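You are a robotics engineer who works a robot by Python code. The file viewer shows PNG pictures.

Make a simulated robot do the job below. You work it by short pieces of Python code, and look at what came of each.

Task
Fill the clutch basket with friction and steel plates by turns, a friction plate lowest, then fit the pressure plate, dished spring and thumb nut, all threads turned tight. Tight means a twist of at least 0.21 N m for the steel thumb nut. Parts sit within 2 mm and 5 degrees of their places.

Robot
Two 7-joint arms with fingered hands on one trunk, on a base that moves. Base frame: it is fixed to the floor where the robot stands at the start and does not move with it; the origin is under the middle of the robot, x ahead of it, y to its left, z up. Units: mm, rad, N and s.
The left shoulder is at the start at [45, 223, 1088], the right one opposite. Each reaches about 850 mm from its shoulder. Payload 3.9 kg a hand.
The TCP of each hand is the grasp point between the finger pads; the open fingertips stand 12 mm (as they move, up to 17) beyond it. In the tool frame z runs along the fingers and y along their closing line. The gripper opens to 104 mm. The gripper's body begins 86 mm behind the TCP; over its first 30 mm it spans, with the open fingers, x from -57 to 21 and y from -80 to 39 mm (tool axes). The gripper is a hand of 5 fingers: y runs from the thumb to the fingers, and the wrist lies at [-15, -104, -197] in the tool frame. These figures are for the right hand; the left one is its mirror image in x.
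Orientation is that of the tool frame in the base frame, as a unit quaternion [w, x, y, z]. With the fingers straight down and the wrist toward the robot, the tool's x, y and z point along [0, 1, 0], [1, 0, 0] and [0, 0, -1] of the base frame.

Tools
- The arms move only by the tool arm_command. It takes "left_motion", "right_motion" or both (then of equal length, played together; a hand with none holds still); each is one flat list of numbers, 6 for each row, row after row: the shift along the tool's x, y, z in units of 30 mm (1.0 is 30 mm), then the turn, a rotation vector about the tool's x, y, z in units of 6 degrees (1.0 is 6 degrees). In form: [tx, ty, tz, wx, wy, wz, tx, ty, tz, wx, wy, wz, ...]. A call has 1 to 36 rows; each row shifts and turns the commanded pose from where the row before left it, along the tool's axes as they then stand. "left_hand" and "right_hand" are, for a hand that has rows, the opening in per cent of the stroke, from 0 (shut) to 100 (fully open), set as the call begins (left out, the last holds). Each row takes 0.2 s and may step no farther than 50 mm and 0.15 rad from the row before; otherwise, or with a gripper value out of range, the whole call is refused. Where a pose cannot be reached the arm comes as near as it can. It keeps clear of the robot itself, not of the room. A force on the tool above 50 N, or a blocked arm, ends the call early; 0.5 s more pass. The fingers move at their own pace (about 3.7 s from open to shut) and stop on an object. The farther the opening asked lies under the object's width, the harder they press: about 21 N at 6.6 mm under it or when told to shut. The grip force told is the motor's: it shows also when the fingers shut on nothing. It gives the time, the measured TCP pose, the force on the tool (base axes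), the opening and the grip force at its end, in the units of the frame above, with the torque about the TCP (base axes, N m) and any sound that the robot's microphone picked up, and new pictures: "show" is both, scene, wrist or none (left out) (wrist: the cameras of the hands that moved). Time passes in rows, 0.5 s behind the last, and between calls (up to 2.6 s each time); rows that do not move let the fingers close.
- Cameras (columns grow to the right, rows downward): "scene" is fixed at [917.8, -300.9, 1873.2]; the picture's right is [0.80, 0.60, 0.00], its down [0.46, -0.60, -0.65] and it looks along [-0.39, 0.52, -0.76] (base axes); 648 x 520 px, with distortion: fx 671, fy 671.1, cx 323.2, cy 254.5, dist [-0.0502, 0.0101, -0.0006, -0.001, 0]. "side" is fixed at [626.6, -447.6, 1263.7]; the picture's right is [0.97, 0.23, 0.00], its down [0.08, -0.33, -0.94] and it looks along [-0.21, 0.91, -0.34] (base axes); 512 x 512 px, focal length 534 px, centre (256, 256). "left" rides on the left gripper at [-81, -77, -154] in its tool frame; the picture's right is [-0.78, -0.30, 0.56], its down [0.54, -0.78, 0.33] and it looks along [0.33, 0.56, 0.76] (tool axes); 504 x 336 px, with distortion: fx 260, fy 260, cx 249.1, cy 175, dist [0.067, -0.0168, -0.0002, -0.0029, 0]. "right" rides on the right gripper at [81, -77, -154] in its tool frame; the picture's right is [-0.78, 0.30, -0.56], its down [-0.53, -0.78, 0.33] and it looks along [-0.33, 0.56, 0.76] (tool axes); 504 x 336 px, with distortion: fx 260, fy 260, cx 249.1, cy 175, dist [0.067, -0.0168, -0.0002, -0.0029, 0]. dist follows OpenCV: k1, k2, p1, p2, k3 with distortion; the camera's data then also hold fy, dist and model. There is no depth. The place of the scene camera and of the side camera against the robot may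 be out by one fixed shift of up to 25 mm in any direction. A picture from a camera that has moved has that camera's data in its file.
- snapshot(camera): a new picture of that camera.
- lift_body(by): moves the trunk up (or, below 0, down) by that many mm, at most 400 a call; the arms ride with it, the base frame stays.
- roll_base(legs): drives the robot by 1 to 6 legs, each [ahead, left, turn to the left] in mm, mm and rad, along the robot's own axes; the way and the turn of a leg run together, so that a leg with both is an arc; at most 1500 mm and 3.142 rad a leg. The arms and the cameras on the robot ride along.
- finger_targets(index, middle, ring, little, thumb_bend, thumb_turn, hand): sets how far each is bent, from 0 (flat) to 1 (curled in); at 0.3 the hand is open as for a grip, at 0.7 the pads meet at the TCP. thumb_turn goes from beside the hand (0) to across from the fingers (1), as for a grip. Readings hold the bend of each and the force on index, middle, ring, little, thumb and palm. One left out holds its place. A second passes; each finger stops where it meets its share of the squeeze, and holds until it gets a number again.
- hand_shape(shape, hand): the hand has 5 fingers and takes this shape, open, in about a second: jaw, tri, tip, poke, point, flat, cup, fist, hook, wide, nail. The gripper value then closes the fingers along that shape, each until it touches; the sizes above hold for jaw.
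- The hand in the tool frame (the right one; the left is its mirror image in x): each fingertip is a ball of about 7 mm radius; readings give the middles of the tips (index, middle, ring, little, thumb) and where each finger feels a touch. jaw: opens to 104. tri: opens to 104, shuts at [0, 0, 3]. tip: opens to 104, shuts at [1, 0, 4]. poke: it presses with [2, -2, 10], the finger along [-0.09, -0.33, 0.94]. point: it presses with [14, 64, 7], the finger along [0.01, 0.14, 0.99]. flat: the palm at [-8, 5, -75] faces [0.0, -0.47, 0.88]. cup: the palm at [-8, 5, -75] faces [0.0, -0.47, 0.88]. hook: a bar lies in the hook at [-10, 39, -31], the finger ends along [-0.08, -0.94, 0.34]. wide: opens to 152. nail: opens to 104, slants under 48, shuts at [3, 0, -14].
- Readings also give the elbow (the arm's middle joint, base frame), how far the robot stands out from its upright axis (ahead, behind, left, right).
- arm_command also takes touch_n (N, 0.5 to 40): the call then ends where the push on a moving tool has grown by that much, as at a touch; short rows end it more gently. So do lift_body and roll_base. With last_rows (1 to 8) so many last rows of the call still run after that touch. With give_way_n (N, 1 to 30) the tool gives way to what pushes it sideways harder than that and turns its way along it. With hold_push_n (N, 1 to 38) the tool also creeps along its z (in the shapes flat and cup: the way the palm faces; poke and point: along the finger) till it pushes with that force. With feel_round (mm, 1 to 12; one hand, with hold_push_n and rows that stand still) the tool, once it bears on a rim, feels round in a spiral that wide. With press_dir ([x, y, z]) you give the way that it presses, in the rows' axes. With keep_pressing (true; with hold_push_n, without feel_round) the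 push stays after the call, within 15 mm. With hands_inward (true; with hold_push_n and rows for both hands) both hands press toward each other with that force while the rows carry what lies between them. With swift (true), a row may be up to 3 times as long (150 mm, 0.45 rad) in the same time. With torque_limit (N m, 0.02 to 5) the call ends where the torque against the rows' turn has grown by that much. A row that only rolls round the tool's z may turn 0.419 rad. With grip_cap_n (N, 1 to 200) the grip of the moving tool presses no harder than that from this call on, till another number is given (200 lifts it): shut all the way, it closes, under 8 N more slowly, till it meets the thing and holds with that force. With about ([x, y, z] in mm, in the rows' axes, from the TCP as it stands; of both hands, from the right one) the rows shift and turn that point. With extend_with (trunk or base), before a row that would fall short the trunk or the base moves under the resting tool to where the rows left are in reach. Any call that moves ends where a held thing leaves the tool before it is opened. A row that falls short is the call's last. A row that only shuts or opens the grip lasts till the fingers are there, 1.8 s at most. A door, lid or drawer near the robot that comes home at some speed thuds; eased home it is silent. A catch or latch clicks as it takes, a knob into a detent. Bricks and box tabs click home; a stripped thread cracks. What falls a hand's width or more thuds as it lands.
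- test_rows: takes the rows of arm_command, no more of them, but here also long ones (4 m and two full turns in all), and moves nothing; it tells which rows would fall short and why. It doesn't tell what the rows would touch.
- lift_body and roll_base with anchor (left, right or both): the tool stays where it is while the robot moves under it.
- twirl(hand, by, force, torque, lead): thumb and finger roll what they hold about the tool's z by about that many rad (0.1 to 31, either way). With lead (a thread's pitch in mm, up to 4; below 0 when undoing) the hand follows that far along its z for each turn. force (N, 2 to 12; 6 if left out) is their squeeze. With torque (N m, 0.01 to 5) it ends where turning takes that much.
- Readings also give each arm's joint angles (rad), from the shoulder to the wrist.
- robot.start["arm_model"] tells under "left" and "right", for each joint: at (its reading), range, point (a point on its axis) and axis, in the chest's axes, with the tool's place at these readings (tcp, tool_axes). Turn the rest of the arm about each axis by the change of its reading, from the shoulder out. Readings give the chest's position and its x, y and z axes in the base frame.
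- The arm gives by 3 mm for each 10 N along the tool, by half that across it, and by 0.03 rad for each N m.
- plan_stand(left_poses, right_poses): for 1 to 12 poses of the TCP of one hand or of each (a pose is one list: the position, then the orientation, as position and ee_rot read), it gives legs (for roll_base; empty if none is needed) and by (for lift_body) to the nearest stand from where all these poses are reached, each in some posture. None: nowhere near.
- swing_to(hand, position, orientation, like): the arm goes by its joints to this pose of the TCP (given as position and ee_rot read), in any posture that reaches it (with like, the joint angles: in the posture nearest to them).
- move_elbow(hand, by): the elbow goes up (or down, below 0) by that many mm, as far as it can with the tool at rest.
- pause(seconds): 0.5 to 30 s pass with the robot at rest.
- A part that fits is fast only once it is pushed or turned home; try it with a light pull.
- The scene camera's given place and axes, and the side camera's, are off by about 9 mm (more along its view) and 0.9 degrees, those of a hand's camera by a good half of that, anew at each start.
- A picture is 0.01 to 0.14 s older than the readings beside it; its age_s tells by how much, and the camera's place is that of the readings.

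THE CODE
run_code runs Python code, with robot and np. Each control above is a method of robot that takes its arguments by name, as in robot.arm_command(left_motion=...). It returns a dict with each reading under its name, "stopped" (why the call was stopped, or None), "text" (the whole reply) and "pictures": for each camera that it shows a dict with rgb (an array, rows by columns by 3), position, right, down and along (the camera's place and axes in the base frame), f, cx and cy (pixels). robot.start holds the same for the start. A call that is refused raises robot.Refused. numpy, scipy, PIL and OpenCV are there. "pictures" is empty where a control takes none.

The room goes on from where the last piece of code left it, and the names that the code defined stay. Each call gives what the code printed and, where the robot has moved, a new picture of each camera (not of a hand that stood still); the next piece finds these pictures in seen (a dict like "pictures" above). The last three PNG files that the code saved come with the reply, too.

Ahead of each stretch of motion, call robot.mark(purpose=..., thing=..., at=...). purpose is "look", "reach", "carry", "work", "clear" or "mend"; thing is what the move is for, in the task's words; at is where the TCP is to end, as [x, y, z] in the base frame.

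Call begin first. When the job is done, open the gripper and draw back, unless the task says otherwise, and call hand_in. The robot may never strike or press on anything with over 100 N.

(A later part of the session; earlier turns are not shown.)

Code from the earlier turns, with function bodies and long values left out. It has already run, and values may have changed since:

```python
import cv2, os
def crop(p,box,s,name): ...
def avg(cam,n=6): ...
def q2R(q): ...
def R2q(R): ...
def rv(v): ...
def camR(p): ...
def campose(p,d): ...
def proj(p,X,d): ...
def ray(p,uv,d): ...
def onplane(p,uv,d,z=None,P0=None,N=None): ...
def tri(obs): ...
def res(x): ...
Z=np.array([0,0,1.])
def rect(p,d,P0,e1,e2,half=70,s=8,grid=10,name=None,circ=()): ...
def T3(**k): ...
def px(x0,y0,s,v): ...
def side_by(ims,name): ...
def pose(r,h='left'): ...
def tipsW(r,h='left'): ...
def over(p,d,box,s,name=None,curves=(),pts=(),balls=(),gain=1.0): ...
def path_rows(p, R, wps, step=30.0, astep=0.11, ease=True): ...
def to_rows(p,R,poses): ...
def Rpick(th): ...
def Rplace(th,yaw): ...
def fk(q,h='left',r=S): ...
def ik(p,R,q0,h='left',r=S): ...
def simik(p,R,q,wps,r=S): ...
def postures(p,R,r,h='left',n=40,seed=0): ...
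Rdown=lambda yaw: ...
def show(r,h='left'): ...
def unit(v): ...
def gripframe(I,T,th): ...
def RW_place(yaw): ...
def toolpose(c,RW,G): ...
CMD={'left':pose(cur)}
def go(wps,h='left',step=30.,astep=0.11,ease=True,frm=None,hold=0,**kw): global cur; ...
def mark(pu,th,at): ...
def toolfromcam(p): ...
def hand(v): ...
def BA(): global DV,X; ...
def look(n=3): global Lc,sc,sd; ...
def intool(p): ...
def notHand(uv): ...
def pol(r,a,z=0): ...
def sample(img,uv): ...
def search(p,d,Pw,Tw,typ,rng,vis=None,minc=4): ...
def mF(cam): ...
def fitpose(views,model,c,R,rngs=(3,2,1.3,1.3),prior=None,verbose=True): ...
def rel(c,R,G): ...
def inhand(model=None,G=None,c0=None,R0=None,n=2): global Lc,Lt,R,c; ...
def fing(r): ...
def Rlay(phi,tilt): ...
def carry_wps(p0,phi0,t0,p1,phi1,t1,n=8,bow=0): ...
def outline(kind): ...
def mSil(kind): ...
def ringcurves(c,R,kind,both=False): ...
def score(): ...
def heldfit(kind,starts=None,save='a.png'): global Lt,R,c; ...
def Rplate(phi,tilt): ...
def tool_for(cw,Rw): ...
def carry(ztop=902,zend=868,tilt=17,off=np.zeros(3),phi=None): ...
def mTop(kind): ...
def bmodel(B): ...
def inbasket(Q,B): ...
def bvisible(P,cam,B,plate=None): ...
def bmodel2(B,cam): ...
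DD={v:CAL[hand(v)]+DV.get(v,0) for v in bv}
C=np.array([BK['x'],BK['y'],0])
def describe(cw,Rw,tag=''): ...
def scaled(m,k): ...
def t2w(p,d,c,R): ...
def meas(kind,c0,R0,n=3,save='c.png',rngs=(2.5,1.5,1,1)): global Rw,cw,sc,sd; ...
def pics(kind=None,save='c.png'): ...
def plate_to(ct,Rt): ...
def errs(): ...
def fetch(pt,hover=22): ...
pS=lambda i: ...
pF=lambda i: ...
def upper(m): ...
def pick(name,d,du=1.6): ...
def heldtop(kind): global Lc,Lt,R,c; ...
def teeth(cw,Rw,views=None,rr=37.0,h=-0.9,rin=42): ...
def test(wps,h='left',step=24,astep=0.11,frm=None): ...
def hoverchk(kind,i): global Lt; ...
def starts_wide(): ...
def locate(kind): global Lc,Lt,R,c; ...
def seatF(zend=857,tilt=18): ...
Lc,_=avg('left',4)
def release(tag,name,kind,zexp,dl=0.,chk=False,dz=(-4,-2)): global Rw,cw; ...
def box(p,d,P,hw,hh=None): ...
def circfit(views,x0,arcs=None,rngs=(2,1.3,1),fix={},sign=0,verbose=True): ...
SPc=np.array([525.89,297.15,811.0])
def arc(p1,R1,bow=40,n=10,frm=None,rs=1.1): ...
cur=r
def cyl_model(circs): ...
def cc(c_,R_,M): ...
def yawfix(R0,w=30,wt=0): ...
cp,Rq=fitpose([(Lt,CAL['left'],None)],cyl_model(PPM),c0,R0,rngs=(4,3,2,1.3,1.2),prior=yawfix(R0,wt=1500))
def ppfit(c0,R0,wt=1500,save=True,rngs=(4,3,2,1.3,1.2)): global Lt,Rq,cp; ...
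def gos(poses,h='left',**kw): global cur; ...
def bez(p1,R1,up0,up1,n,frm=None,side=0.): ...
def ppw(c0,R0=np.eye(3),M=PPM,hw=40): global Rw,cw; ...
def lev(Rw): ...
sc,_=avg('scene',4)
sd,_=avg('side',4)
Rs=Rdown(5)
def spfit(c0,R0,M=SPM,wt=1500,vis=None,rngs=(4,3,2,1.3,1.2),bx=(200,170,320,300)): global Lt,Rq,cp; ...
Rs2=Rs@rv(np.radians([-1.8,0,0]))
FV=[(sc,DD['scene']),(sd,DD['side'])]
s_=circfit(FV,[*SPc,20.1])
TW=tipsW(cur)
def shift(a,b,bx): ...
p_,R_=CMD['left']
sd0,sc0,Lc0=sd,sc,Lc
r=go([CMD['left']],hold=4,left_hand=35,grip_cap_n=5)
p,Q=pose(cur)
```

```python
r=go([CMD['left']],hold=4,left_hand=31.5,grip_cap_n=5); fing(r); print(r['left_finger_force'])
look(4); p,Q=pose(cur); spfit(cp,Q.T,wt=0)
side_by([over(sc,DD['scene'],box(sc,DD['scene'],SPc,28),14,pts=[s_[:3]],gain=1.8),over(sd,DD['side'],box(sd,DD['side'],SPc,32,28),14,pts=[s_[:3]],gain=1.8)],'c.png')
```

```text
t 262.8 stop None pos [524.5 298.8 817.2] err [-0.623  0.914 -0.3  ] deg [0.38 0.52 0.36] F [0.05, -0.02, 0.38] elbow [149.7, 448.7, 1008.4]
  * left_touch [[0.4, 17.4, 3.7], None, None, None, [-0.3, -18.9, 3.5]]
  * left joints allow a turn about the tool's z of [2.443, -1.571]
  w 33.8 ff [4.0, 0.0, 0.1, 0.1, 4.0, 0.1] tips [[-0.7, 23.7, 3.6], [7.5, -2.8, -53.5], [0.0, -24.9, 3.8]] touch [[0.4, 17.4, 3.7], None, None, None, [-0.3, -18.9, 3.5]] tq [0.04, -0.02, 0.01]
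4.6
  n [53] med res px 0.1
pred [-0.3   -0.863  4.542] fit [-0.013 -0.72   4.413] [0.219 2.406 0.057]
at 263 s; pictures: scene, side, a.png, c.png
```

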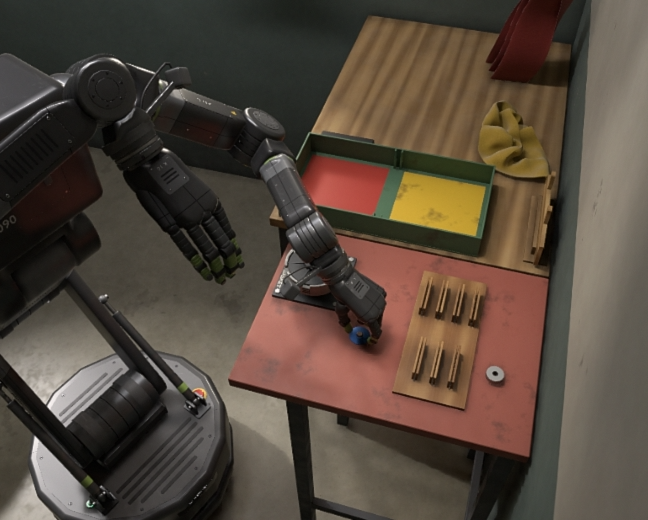

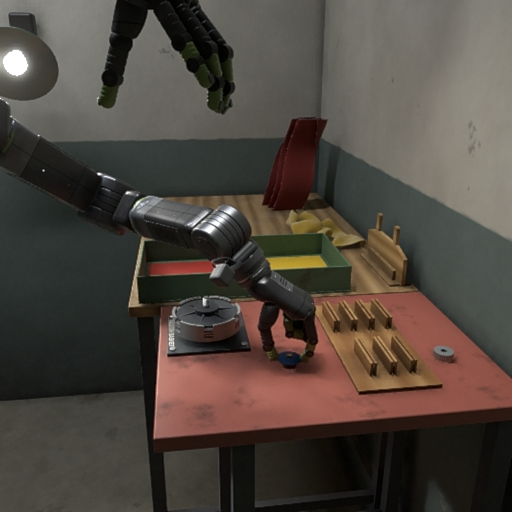

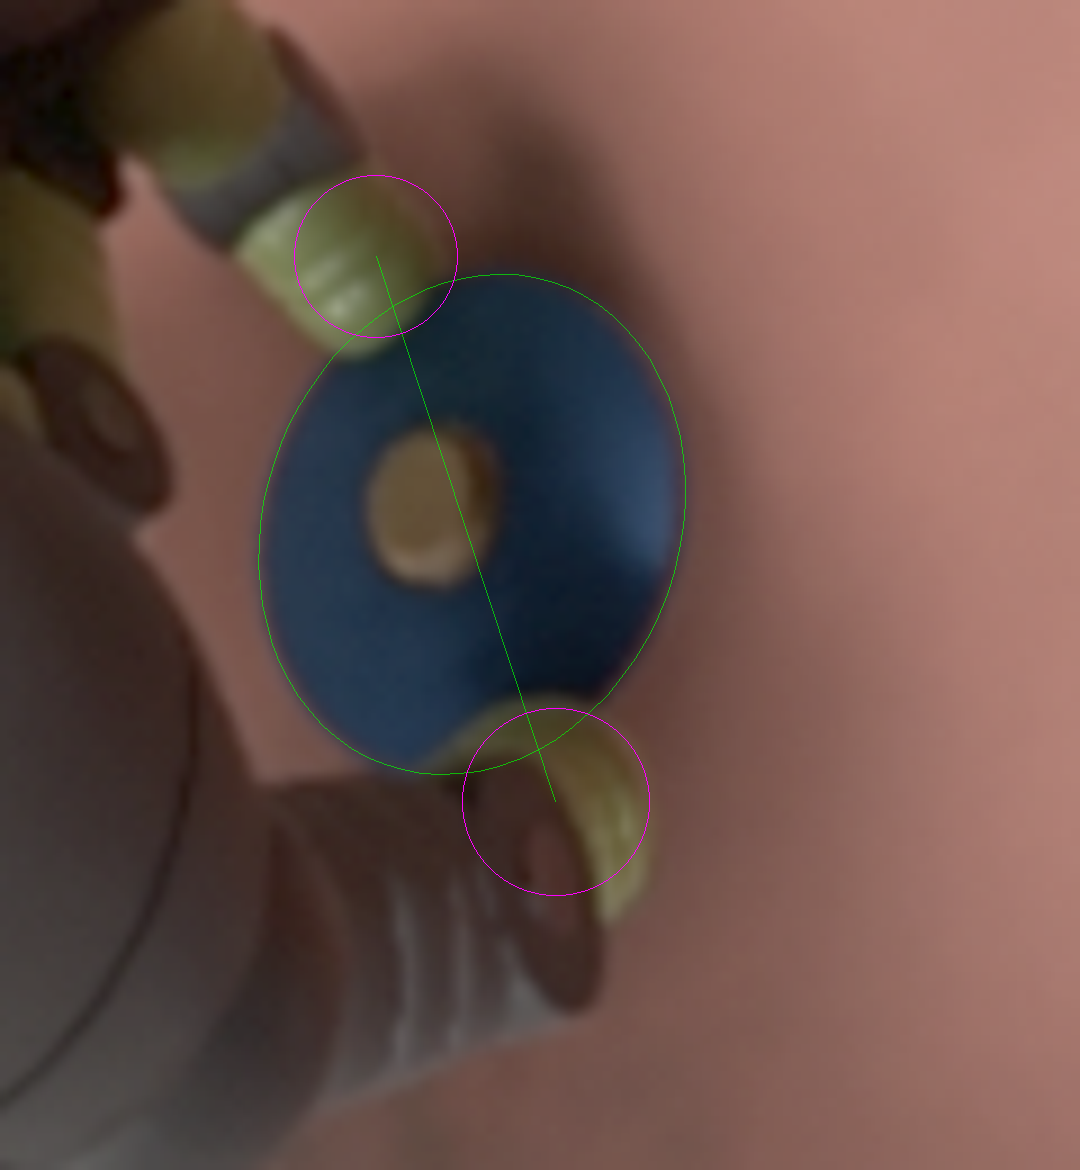

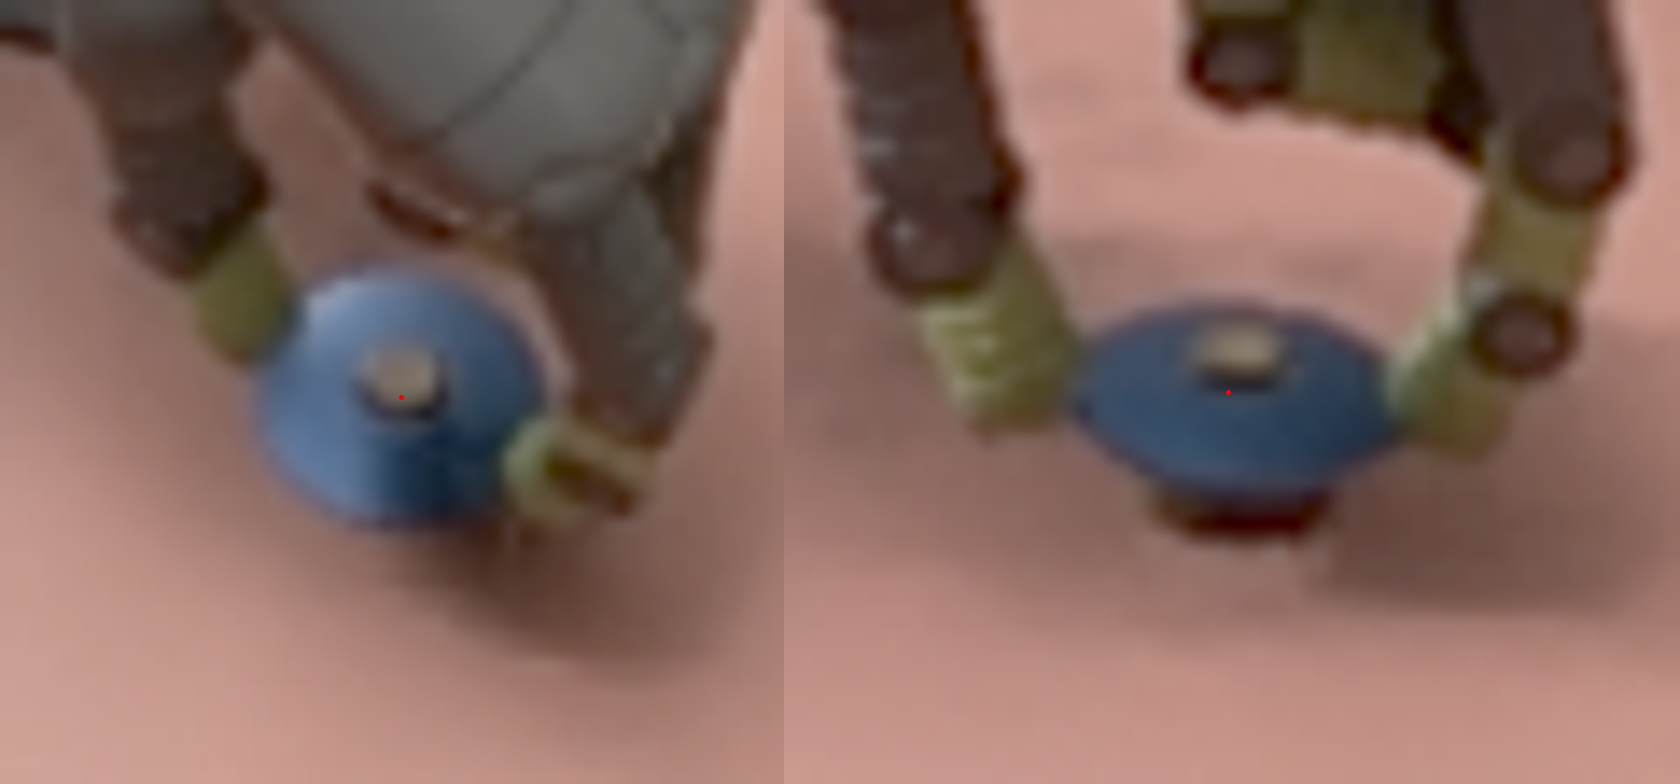

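```python
p_,R_=CMD['left']; mark('carry','dished spring',C+858*Z)
r=go([(p_+5*Z,R_)],step=2.5,hold=2); fing(r); print(r['left_finger_force'])
look(4); p,Q=pose(cur); spfit(cp,Q.T,wt=0); FV=[(sc,DD['scene']),(sd,DD['side'])]; s2=circfit(FV,[*(SPc+5*Z),20.1])
side_by([over(sc,DD['scene'],box(sc,DD['scene'],SPc,28),14,pts=[s_[:3]],gain=1.8),over(sd,DD['side'],box(sd,DD['side'],SPc,32,28),14,pts=[s_[:3]],gain=1.8)],'c.png')
```

```text
t 264.1 stop None pos [525.3 299.1 820.7] err [ 0.177  1.214 -1.8  ] deg [0.38 0.52 0.36] F [0.15, -0.17, -0.54] elbow [152.6, 452.7, 1005.7]
  * left_touch [[0.2, 17.7, 4.6], None, None, None, [-0.2, -17.1, 4.0]]
  * left joints allow a turn about the tool's z of [2.443, -2.793]
  w 31.7 ff [2.0, 0.1, 0.1, 0.0, 1.9, 0.0] tips [[0.1, 24.1, 3.5], [7.6, -3.5, -52.8], [0.0, -24.9, 3.8]] touch [[0.2, 17.7, 4.6], None, None, None, [-0.2, -17.1, 4.0]] tq [0.0, 0.0, 0.0]
3.1
  n [53] med res px 0.12
pred [-0.013 -0.72   4.413] fit [ 0.486 -0.36   6.042] [-0.171  1.053  0.023]
   circ [526.18 298.05 814.42  20.09] [57, 59] 0.22
at 264 s; pictures: scene, left, side, a.png, c.png
```

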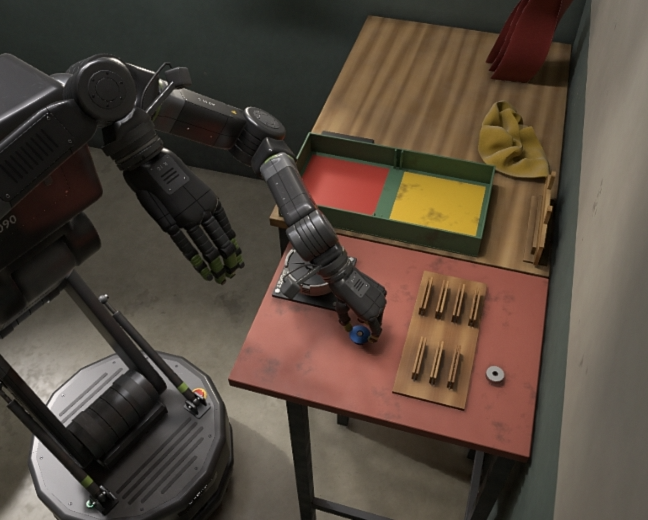

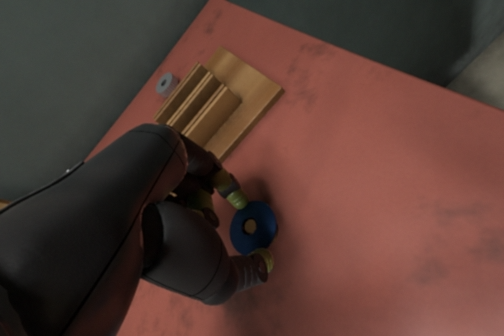

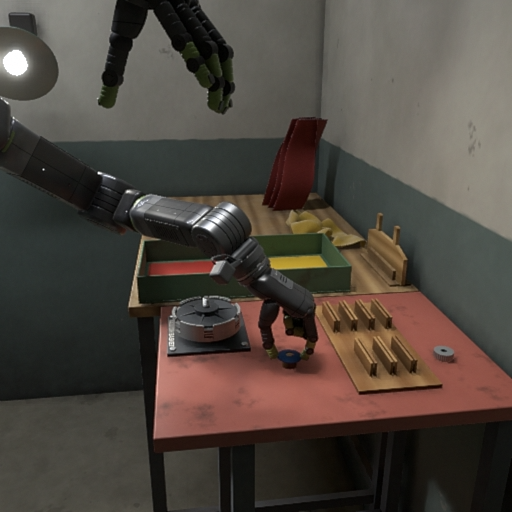

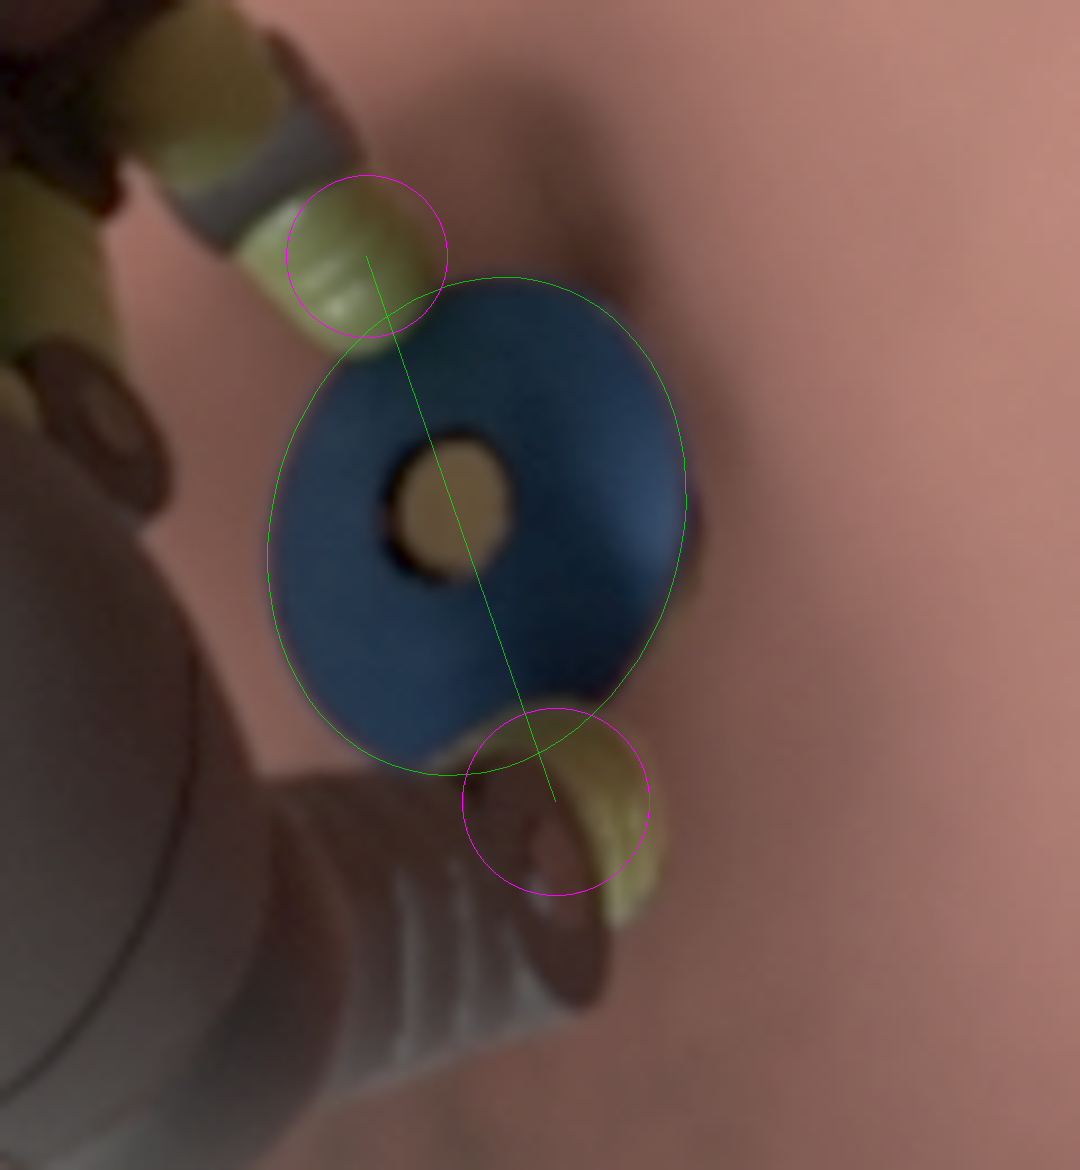

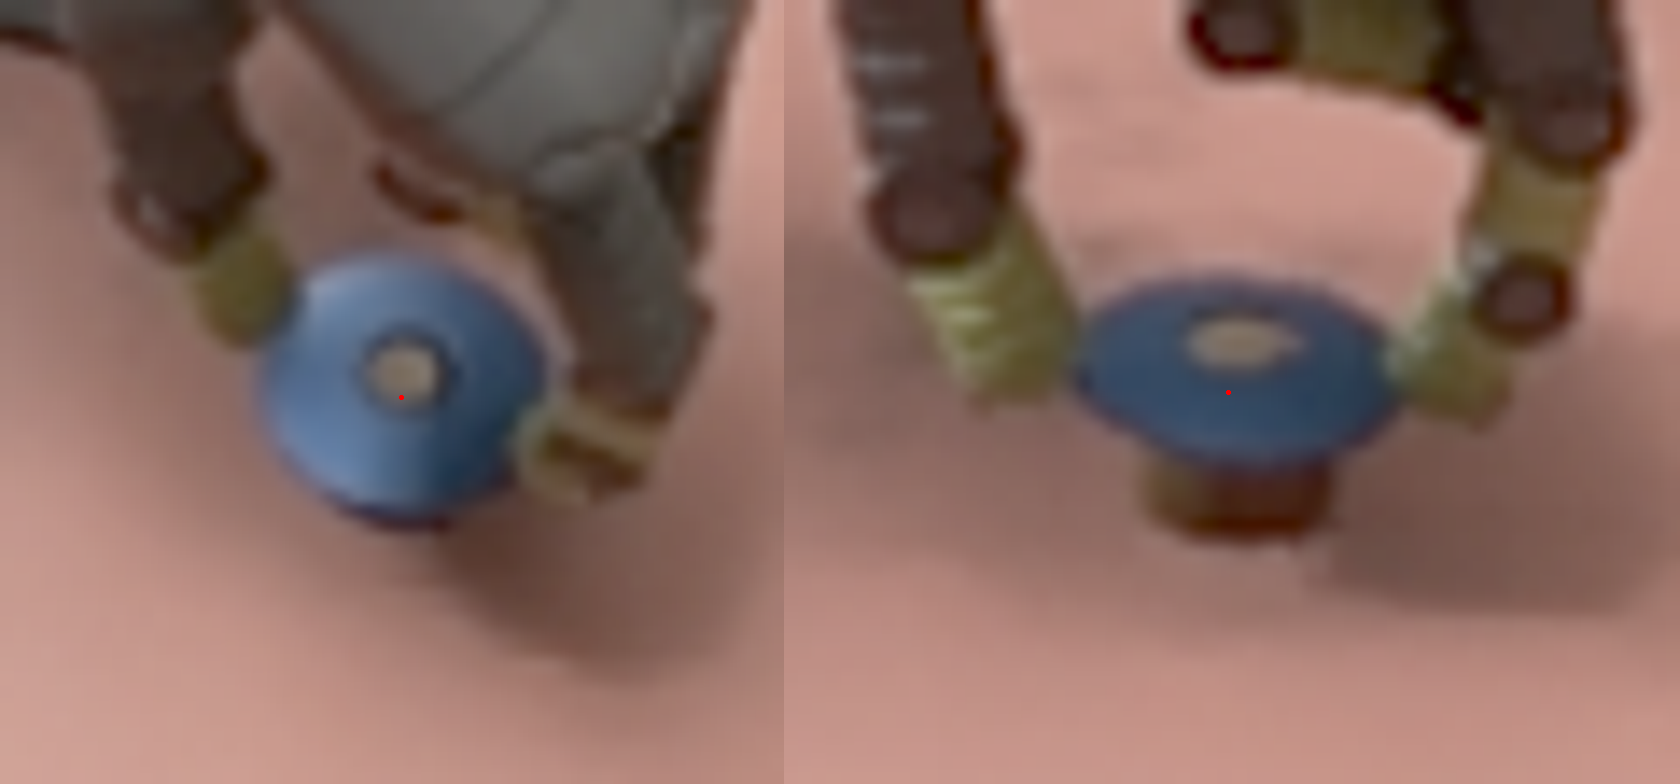

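```python
sd0,sc0,Lc0=sd,sc,Lc
r=robot.pause(seconds=1.5); cur=r; fing(r); print(r['left_finger_force'])
look(4); p,Q=pose(cur); spfit(cp,Q.T,wt=0); FV=[(sc,DD['scene']),(sd,DD['side'])]; s2=circfit(FV,[*s2[:3],20.1])
print(shift(Lc0,Lc,(255,200,280,245)),shift(sd0,sd,(280,350,300,366)))
```

```text
w 30.1 ff [0.6, 0.0, 0.0, 0.1, 1.3, 0.0] tips [[0.0, 20.7, 3.9], [7.6, -4.2, -50.9], [-0.4, -24.3, 2.7]] touch [[-0.4, 19.2, 9.8], None, None, None, [-1.4, -18.6, 4.0]] tq [-0.01, -0.02, 0.04]
1.0
  n [51] med res px 0.17
pred [ 0.486 -0.36   6.042] fit [-0.964 -0.348  6.954] [6.92  0.24  0.056]
   circ [527.98 296.33 813.12  20.07] [48, 40] 0.23
[ 0.163 -1.105] [-0.582  0.842]
at 266 s; pictures: scene, side, a.png
```

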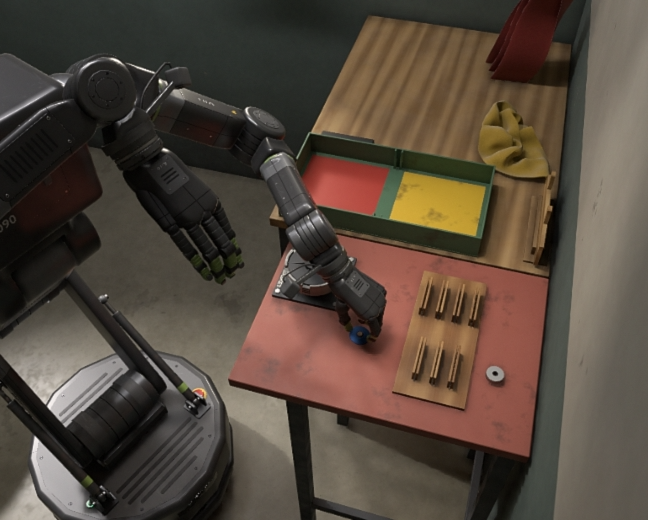

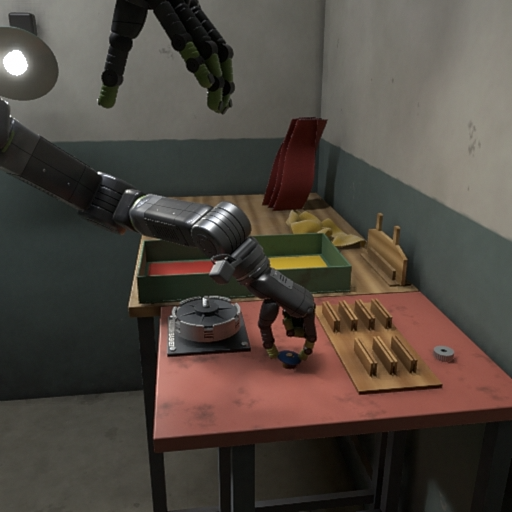

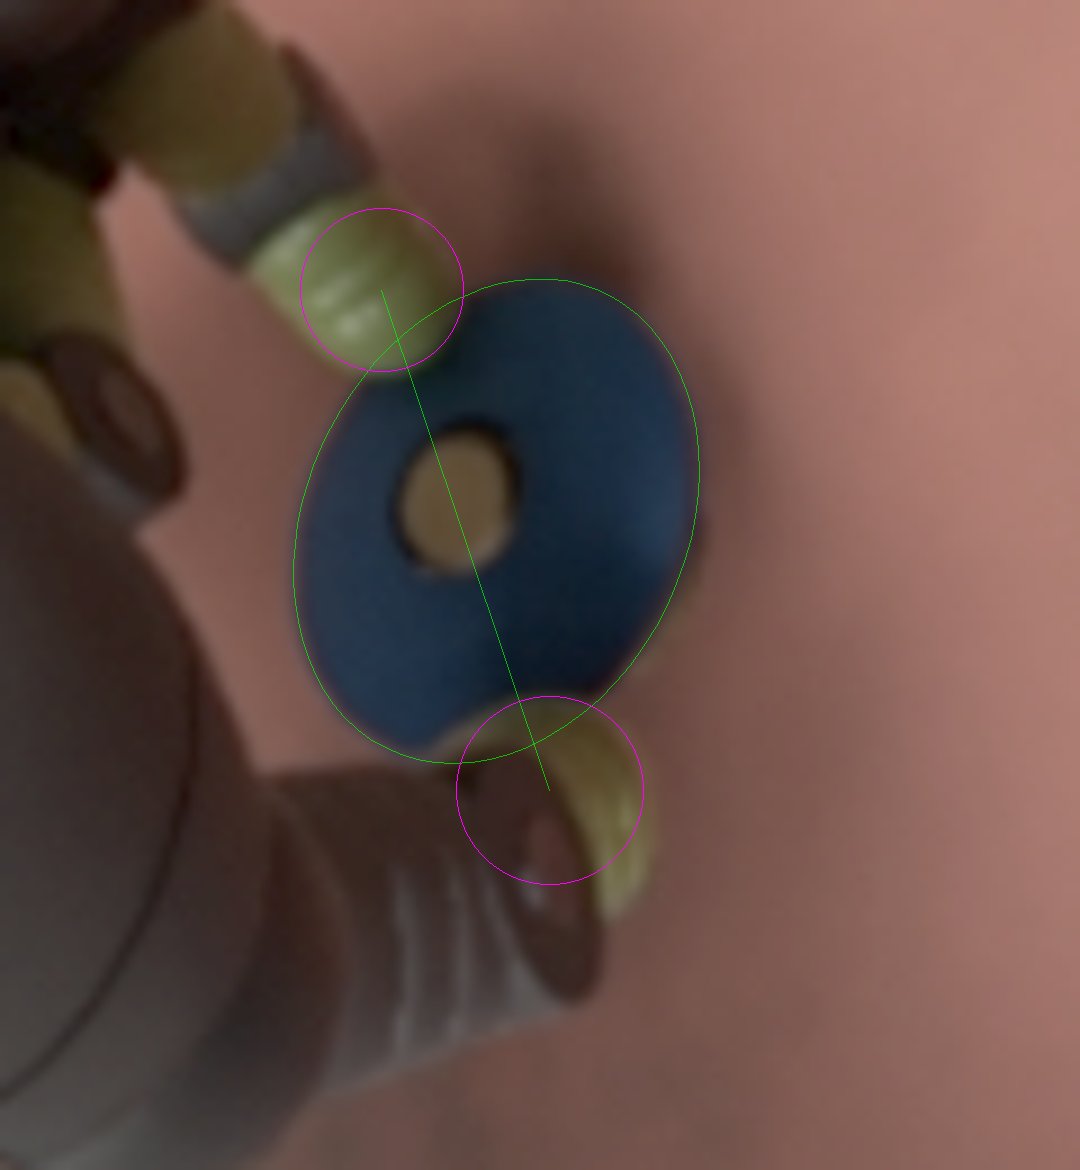

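```python
p_,R_=CMD['left']; mark('mend','dished spring',p_-12*Z)
r=robot.hand_shape(shape='nail',hand='left'); fing(r)
r=go([CMD['left']],hold=9,left_hand=45); fing(r); print(r['left_fingertips'],r['left_bend'])
look(6); FV=[(sc,DD['scene']),(sd,DD['side'])]; s_=circfit(FV,[*SPc,20.1])
p,Q=pose(cur); spfit(np.array([0,-1,8.]),Q.T)
TW=tipsW(cur)
side_by([over(sc,DD['scene'],box(sc,DD['scene'],SPc+10*Z,28),14,gain=1.8),over(sd,DD['side'],box(sd,DD['side'],SPc+15*Z,36,28),14,balls=[TW[0],TW[4]],gain=1.8)],'c.png')
```

```text
w 94.0 ff [0.0, 0.0, 0.1, 0.1, 0.0, 0.0] tips [[0.2, 53.5, 3.4], [7.5, -3.7, -47.7], [-0.8, -58.0, 1.4]] touch None tq [-0.01, 0.03, 0.01]
t 269.6 stop None pos [525.2 299.  820.7] err [ 0.077  1.114 -1.8  ] deg [0.38 0.52 0.36] F [0.04, 0.16, -0.13] elbow [148.9, 449.8, 1007.7]
  * left joints allow a turn about the tool's z of [2.443, -2.793]
  w 47.6 ff [0.1, 0.0, 0.0, 0.0, 0.1, 0.0] tips [[-0.4, 31.4, -14.0], [9.4, -4.0, -47.7], [-1.2, -31.0, -14.7]] touch None tq [0.02, 0.02, -0.02]
[[-0.4, 31.4, -14.0], [9.4, -4.0, -47.7], [24.7, -7.1, -56.0], [35.8, -8.5, -61.3], [-1.2, -31.0, -14.7]] [0.6, 0.93, 0.95, 0.96, 0.39, 1.0]
   circ [526.15 297.4  811.01  20.15] [60, 60] 0.2
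  n [56] med res px 0.2
pred [ 0. -1.  8.] fit [-1.555 -1.715  6.577] [-0.009  0.005 -0.001]
at 270 s; pictures: scene, left, side, a.png, c.png
```

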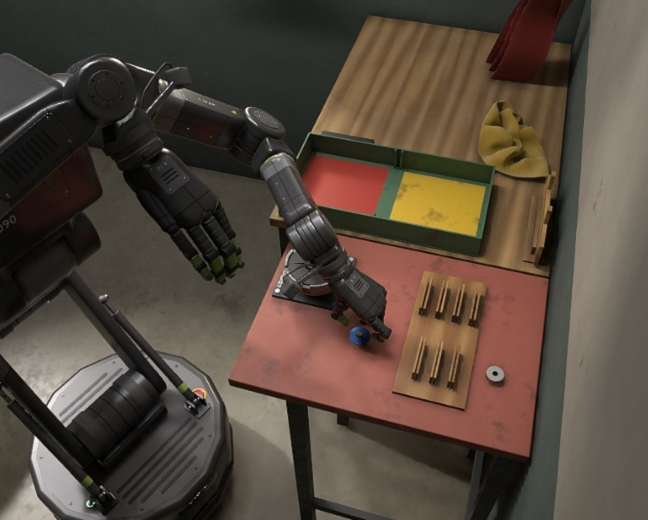

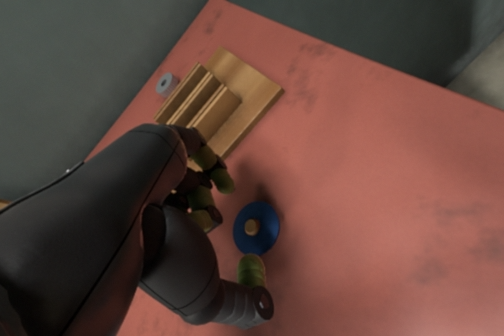

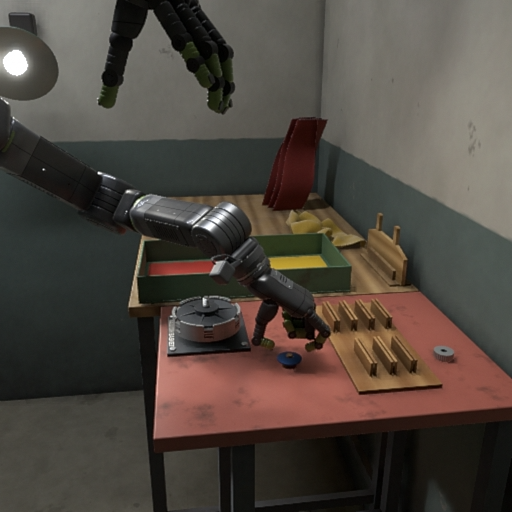

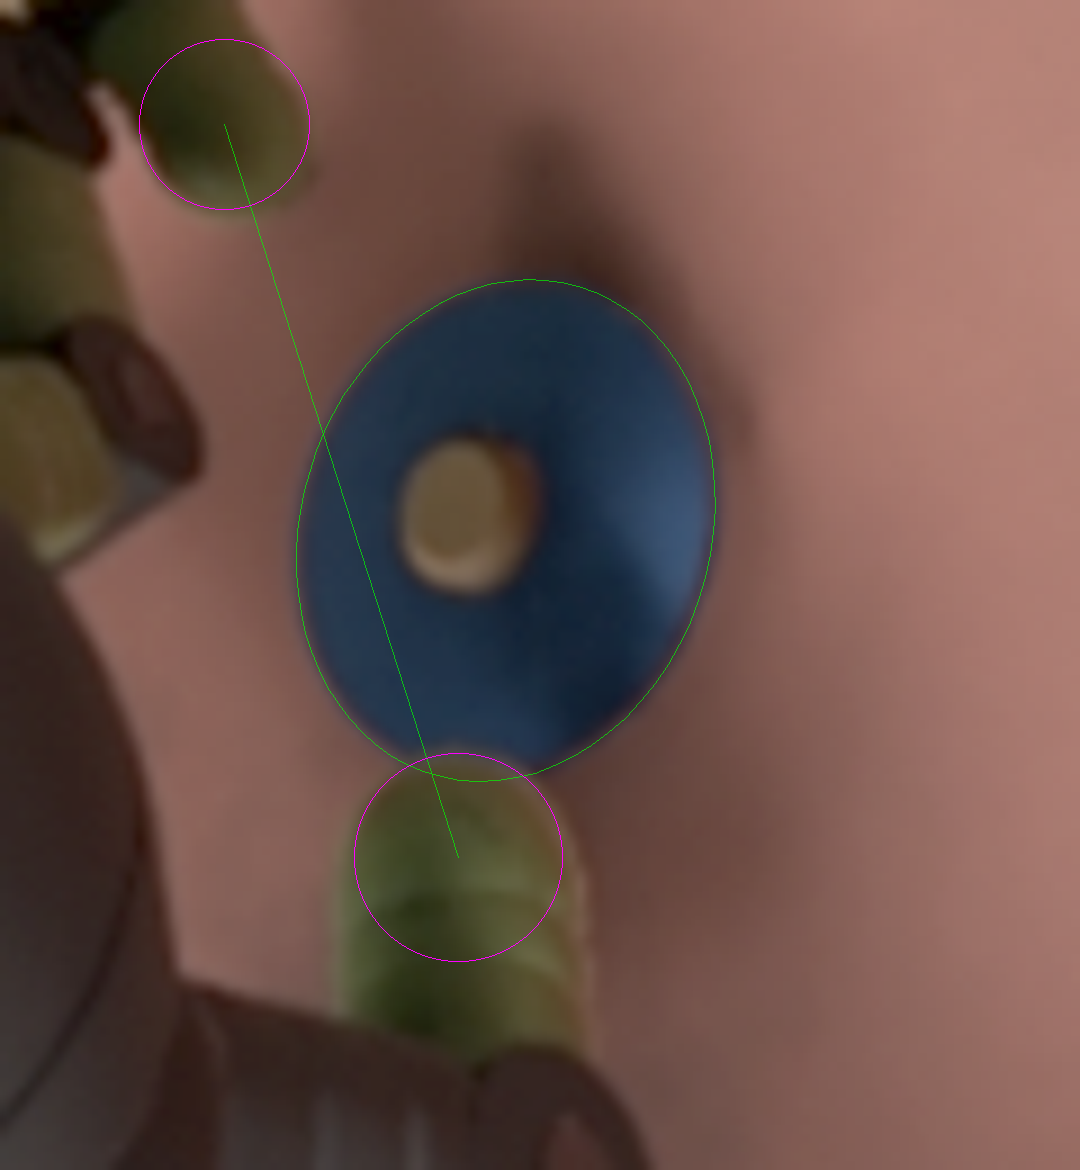

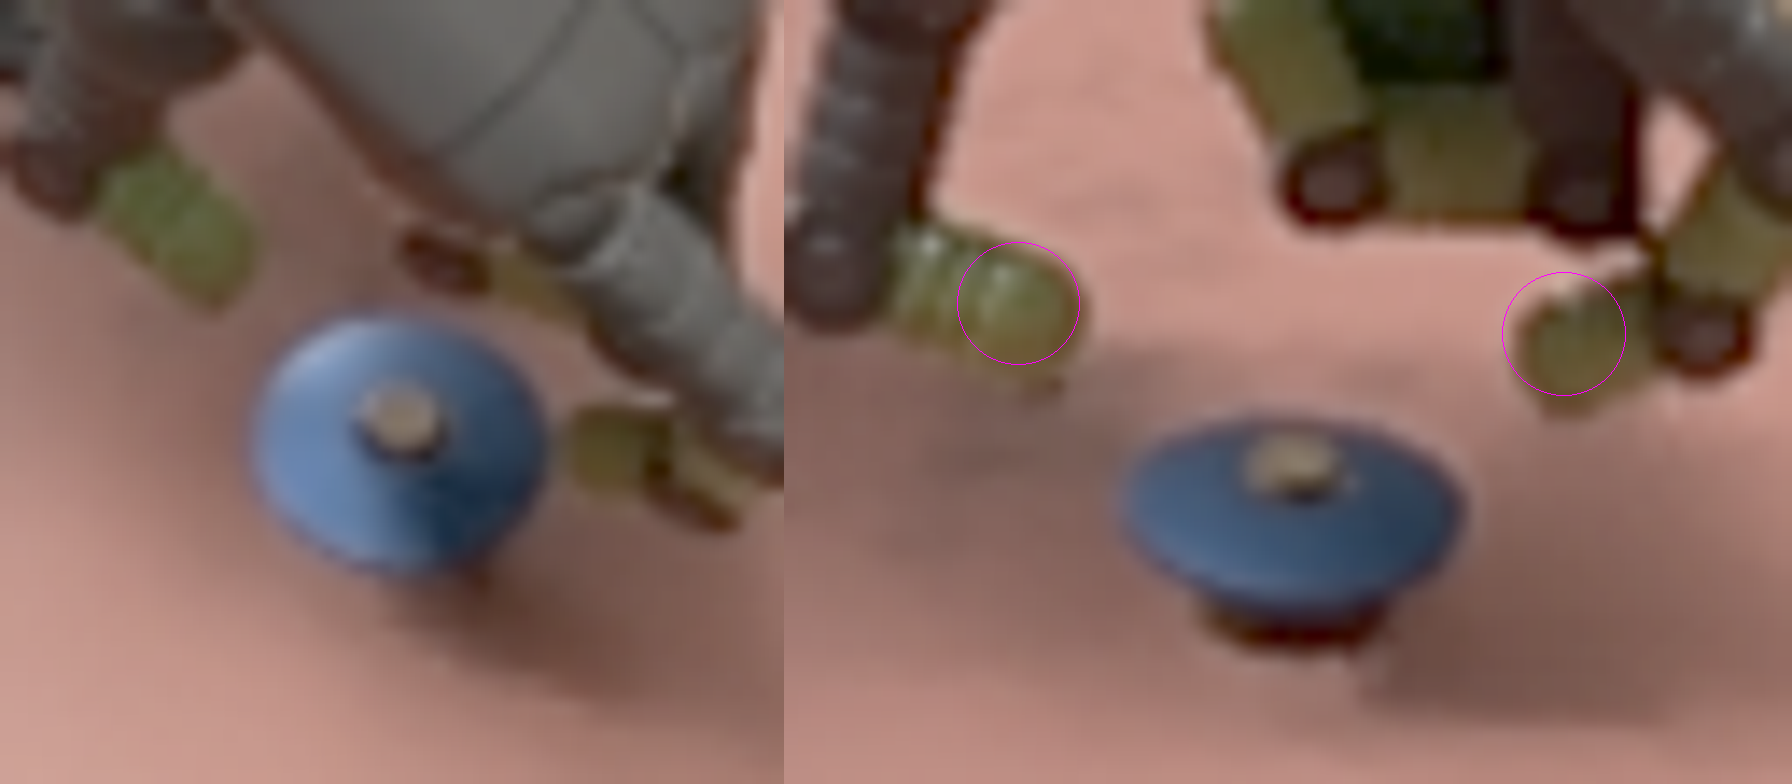

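```python
p_,R_=CMD['left']; tgt=np.r_[p_[:2],804.4]+Rs@np.array([0,-0.8,0]); mark('reach','dished spring',tgt)
r=go([(tgt,Rs)],step=5,touch_n=3); fing(r)
look(6); p,Q=pose(cur); spfit(np.array([-1,-0.5,-8.]),Q.T,bx=(190,165,310,295))
TW=tipsW(cur)
def sppic(P=None):
    P=SPc if P is None else P
    side_by([over(sc,DD['scene'],box(sc,DD['scene'],P,22,24),14,gain=1.8),over(sd,DD['side'],box(sd,DD['side'],P,28,18),20,gain=1.8)],'c.png')
sppic()
```

```text
t 271.1 stop None pos [524.5 297.4 804.1] err [ 0.174 -0.416 -0.3  ] deg [0.32 0.01 0.27] F [0.2, -0.4, -0.3] elbow [150.6, 443.8, 1002.9]
  * left joints allow a turn about the tool's z of [2.094, -2.618]
  w 47.6 ff [0.0, 0.0, 0.1, 0.0, 0.1, 0.0] tips [[-0.4, 31.4, -14.0], [9.4, -4.0, -47.7], [-1.2, -31.0, -14.7]] touch None tq [-0.01, 0.03, 0.02]
  n [53] med res px 0.15
pred [-1.  -0.5 -8. ] fit [-0.438 -0.528 -9.133] [-0.003  0.002  0.   ]
at 271 s; pictures: scene, left, side, a.png, c.png
```

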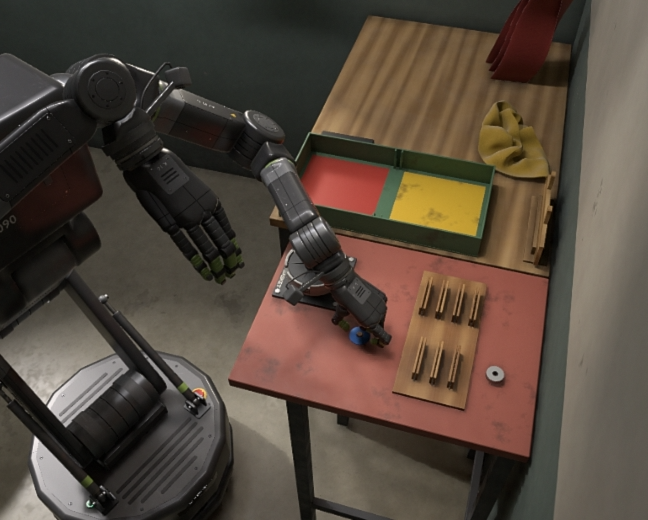

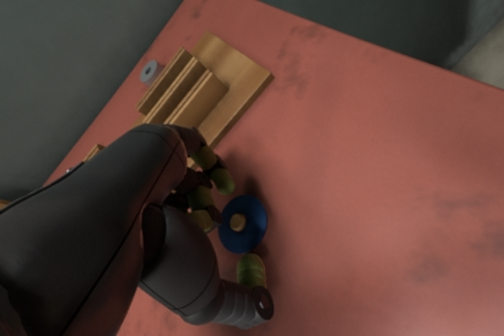

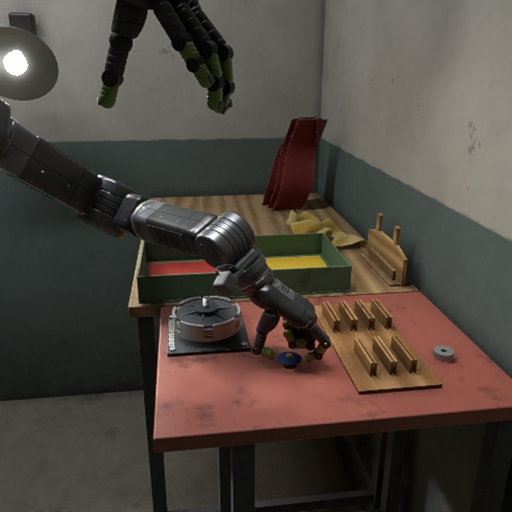

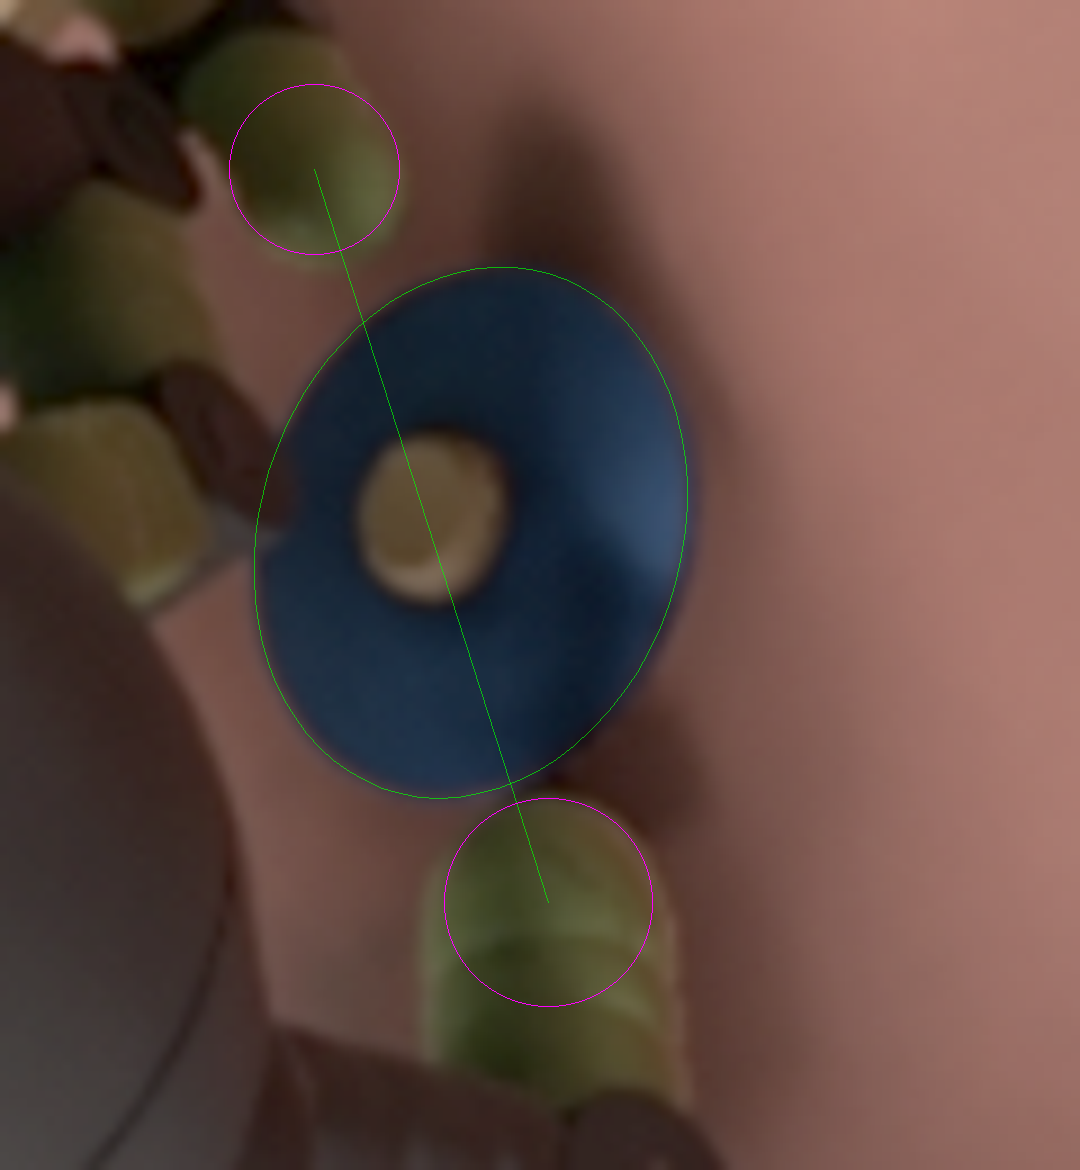

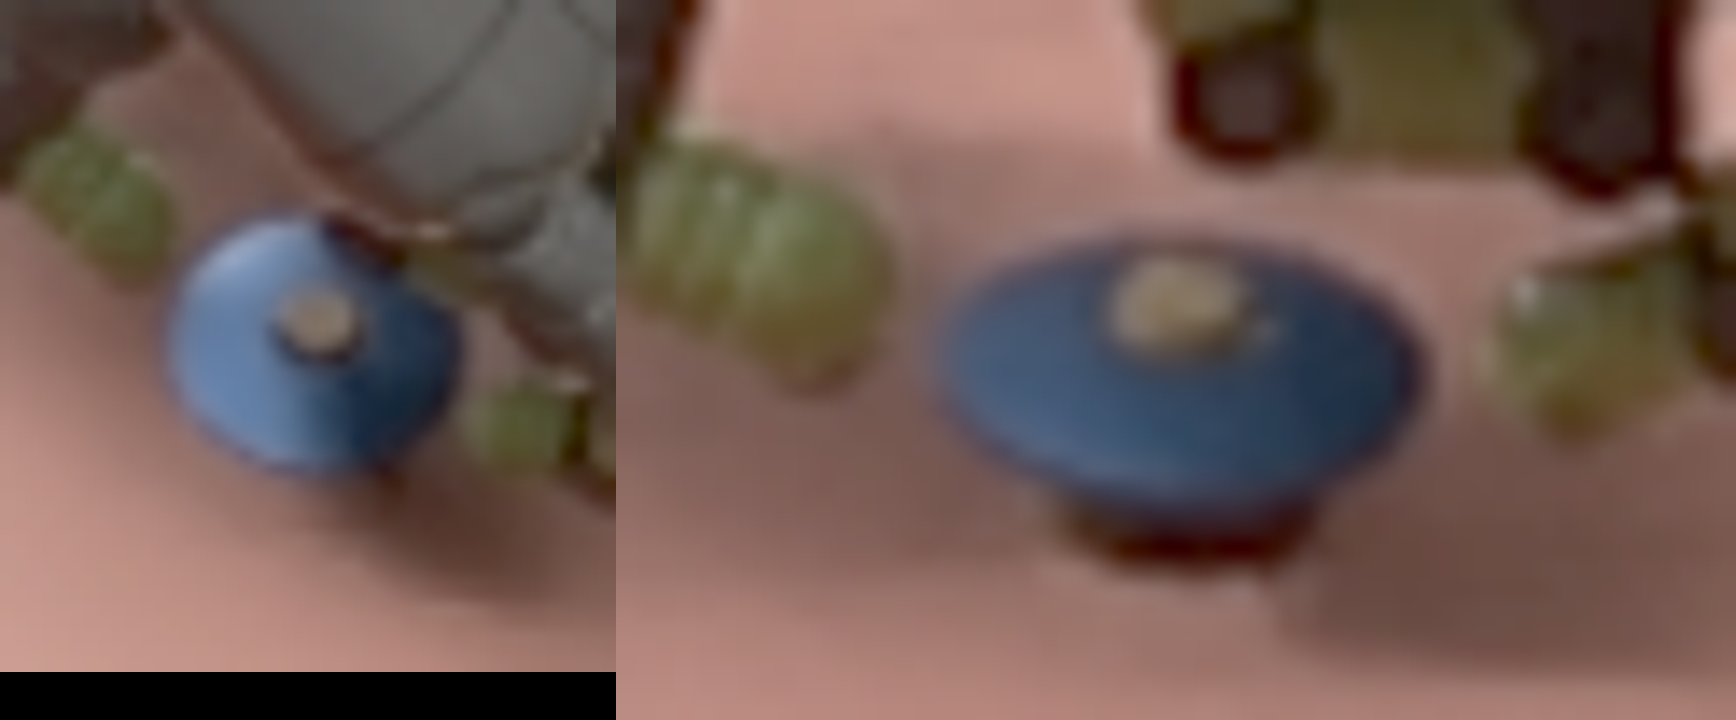

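```python
r=go([CMD['left']],hold=6,left_hand=22,grip_cap_n=4); fing(r); print(r['left_finger_force'])
look(5); p,Q=pose(cur); spfit(cp,Q.T,wt=0,bx=(190,165,310,295)); sppic()
```

```text
t 273.1 stop None pos [525.1 299.7 804.4] err [0.774 1.884 0.   ] deg [0.32 0.01 0.27] F [0.06, 0.26, 0.86] elbow [150.6, 443.8, 1002.9]
  * left_touch [[1.1, 16.6, -7.7], None, None, None, [2.0, -20.1, -7.6]]
  * left joints allow a turn about the tool's z of [2.094, -2.618]
  w 31.3 ff [4.6, 0.0, 0.0, 0.1, 4.9, 0.1] tips [[-2.5, 21.4, -13.3], [9.0, -4.1, -54.8], [-2.7, -24.5, -15.1]] touch [[1.1, 16.6, -7.7], None, None, None, [2.0, -20.1, -7.6]] tq [-0.03, 0.01, 0.01]
4.4
  n [52] med res px 0.2
pred [-0.438 -0.528 -9.133] fit [-1.495 -2.129 -8.792] [-1.832 -0.168 -0.014]
at 273 s; pictures: scene, left, side, a.png, c.png
```

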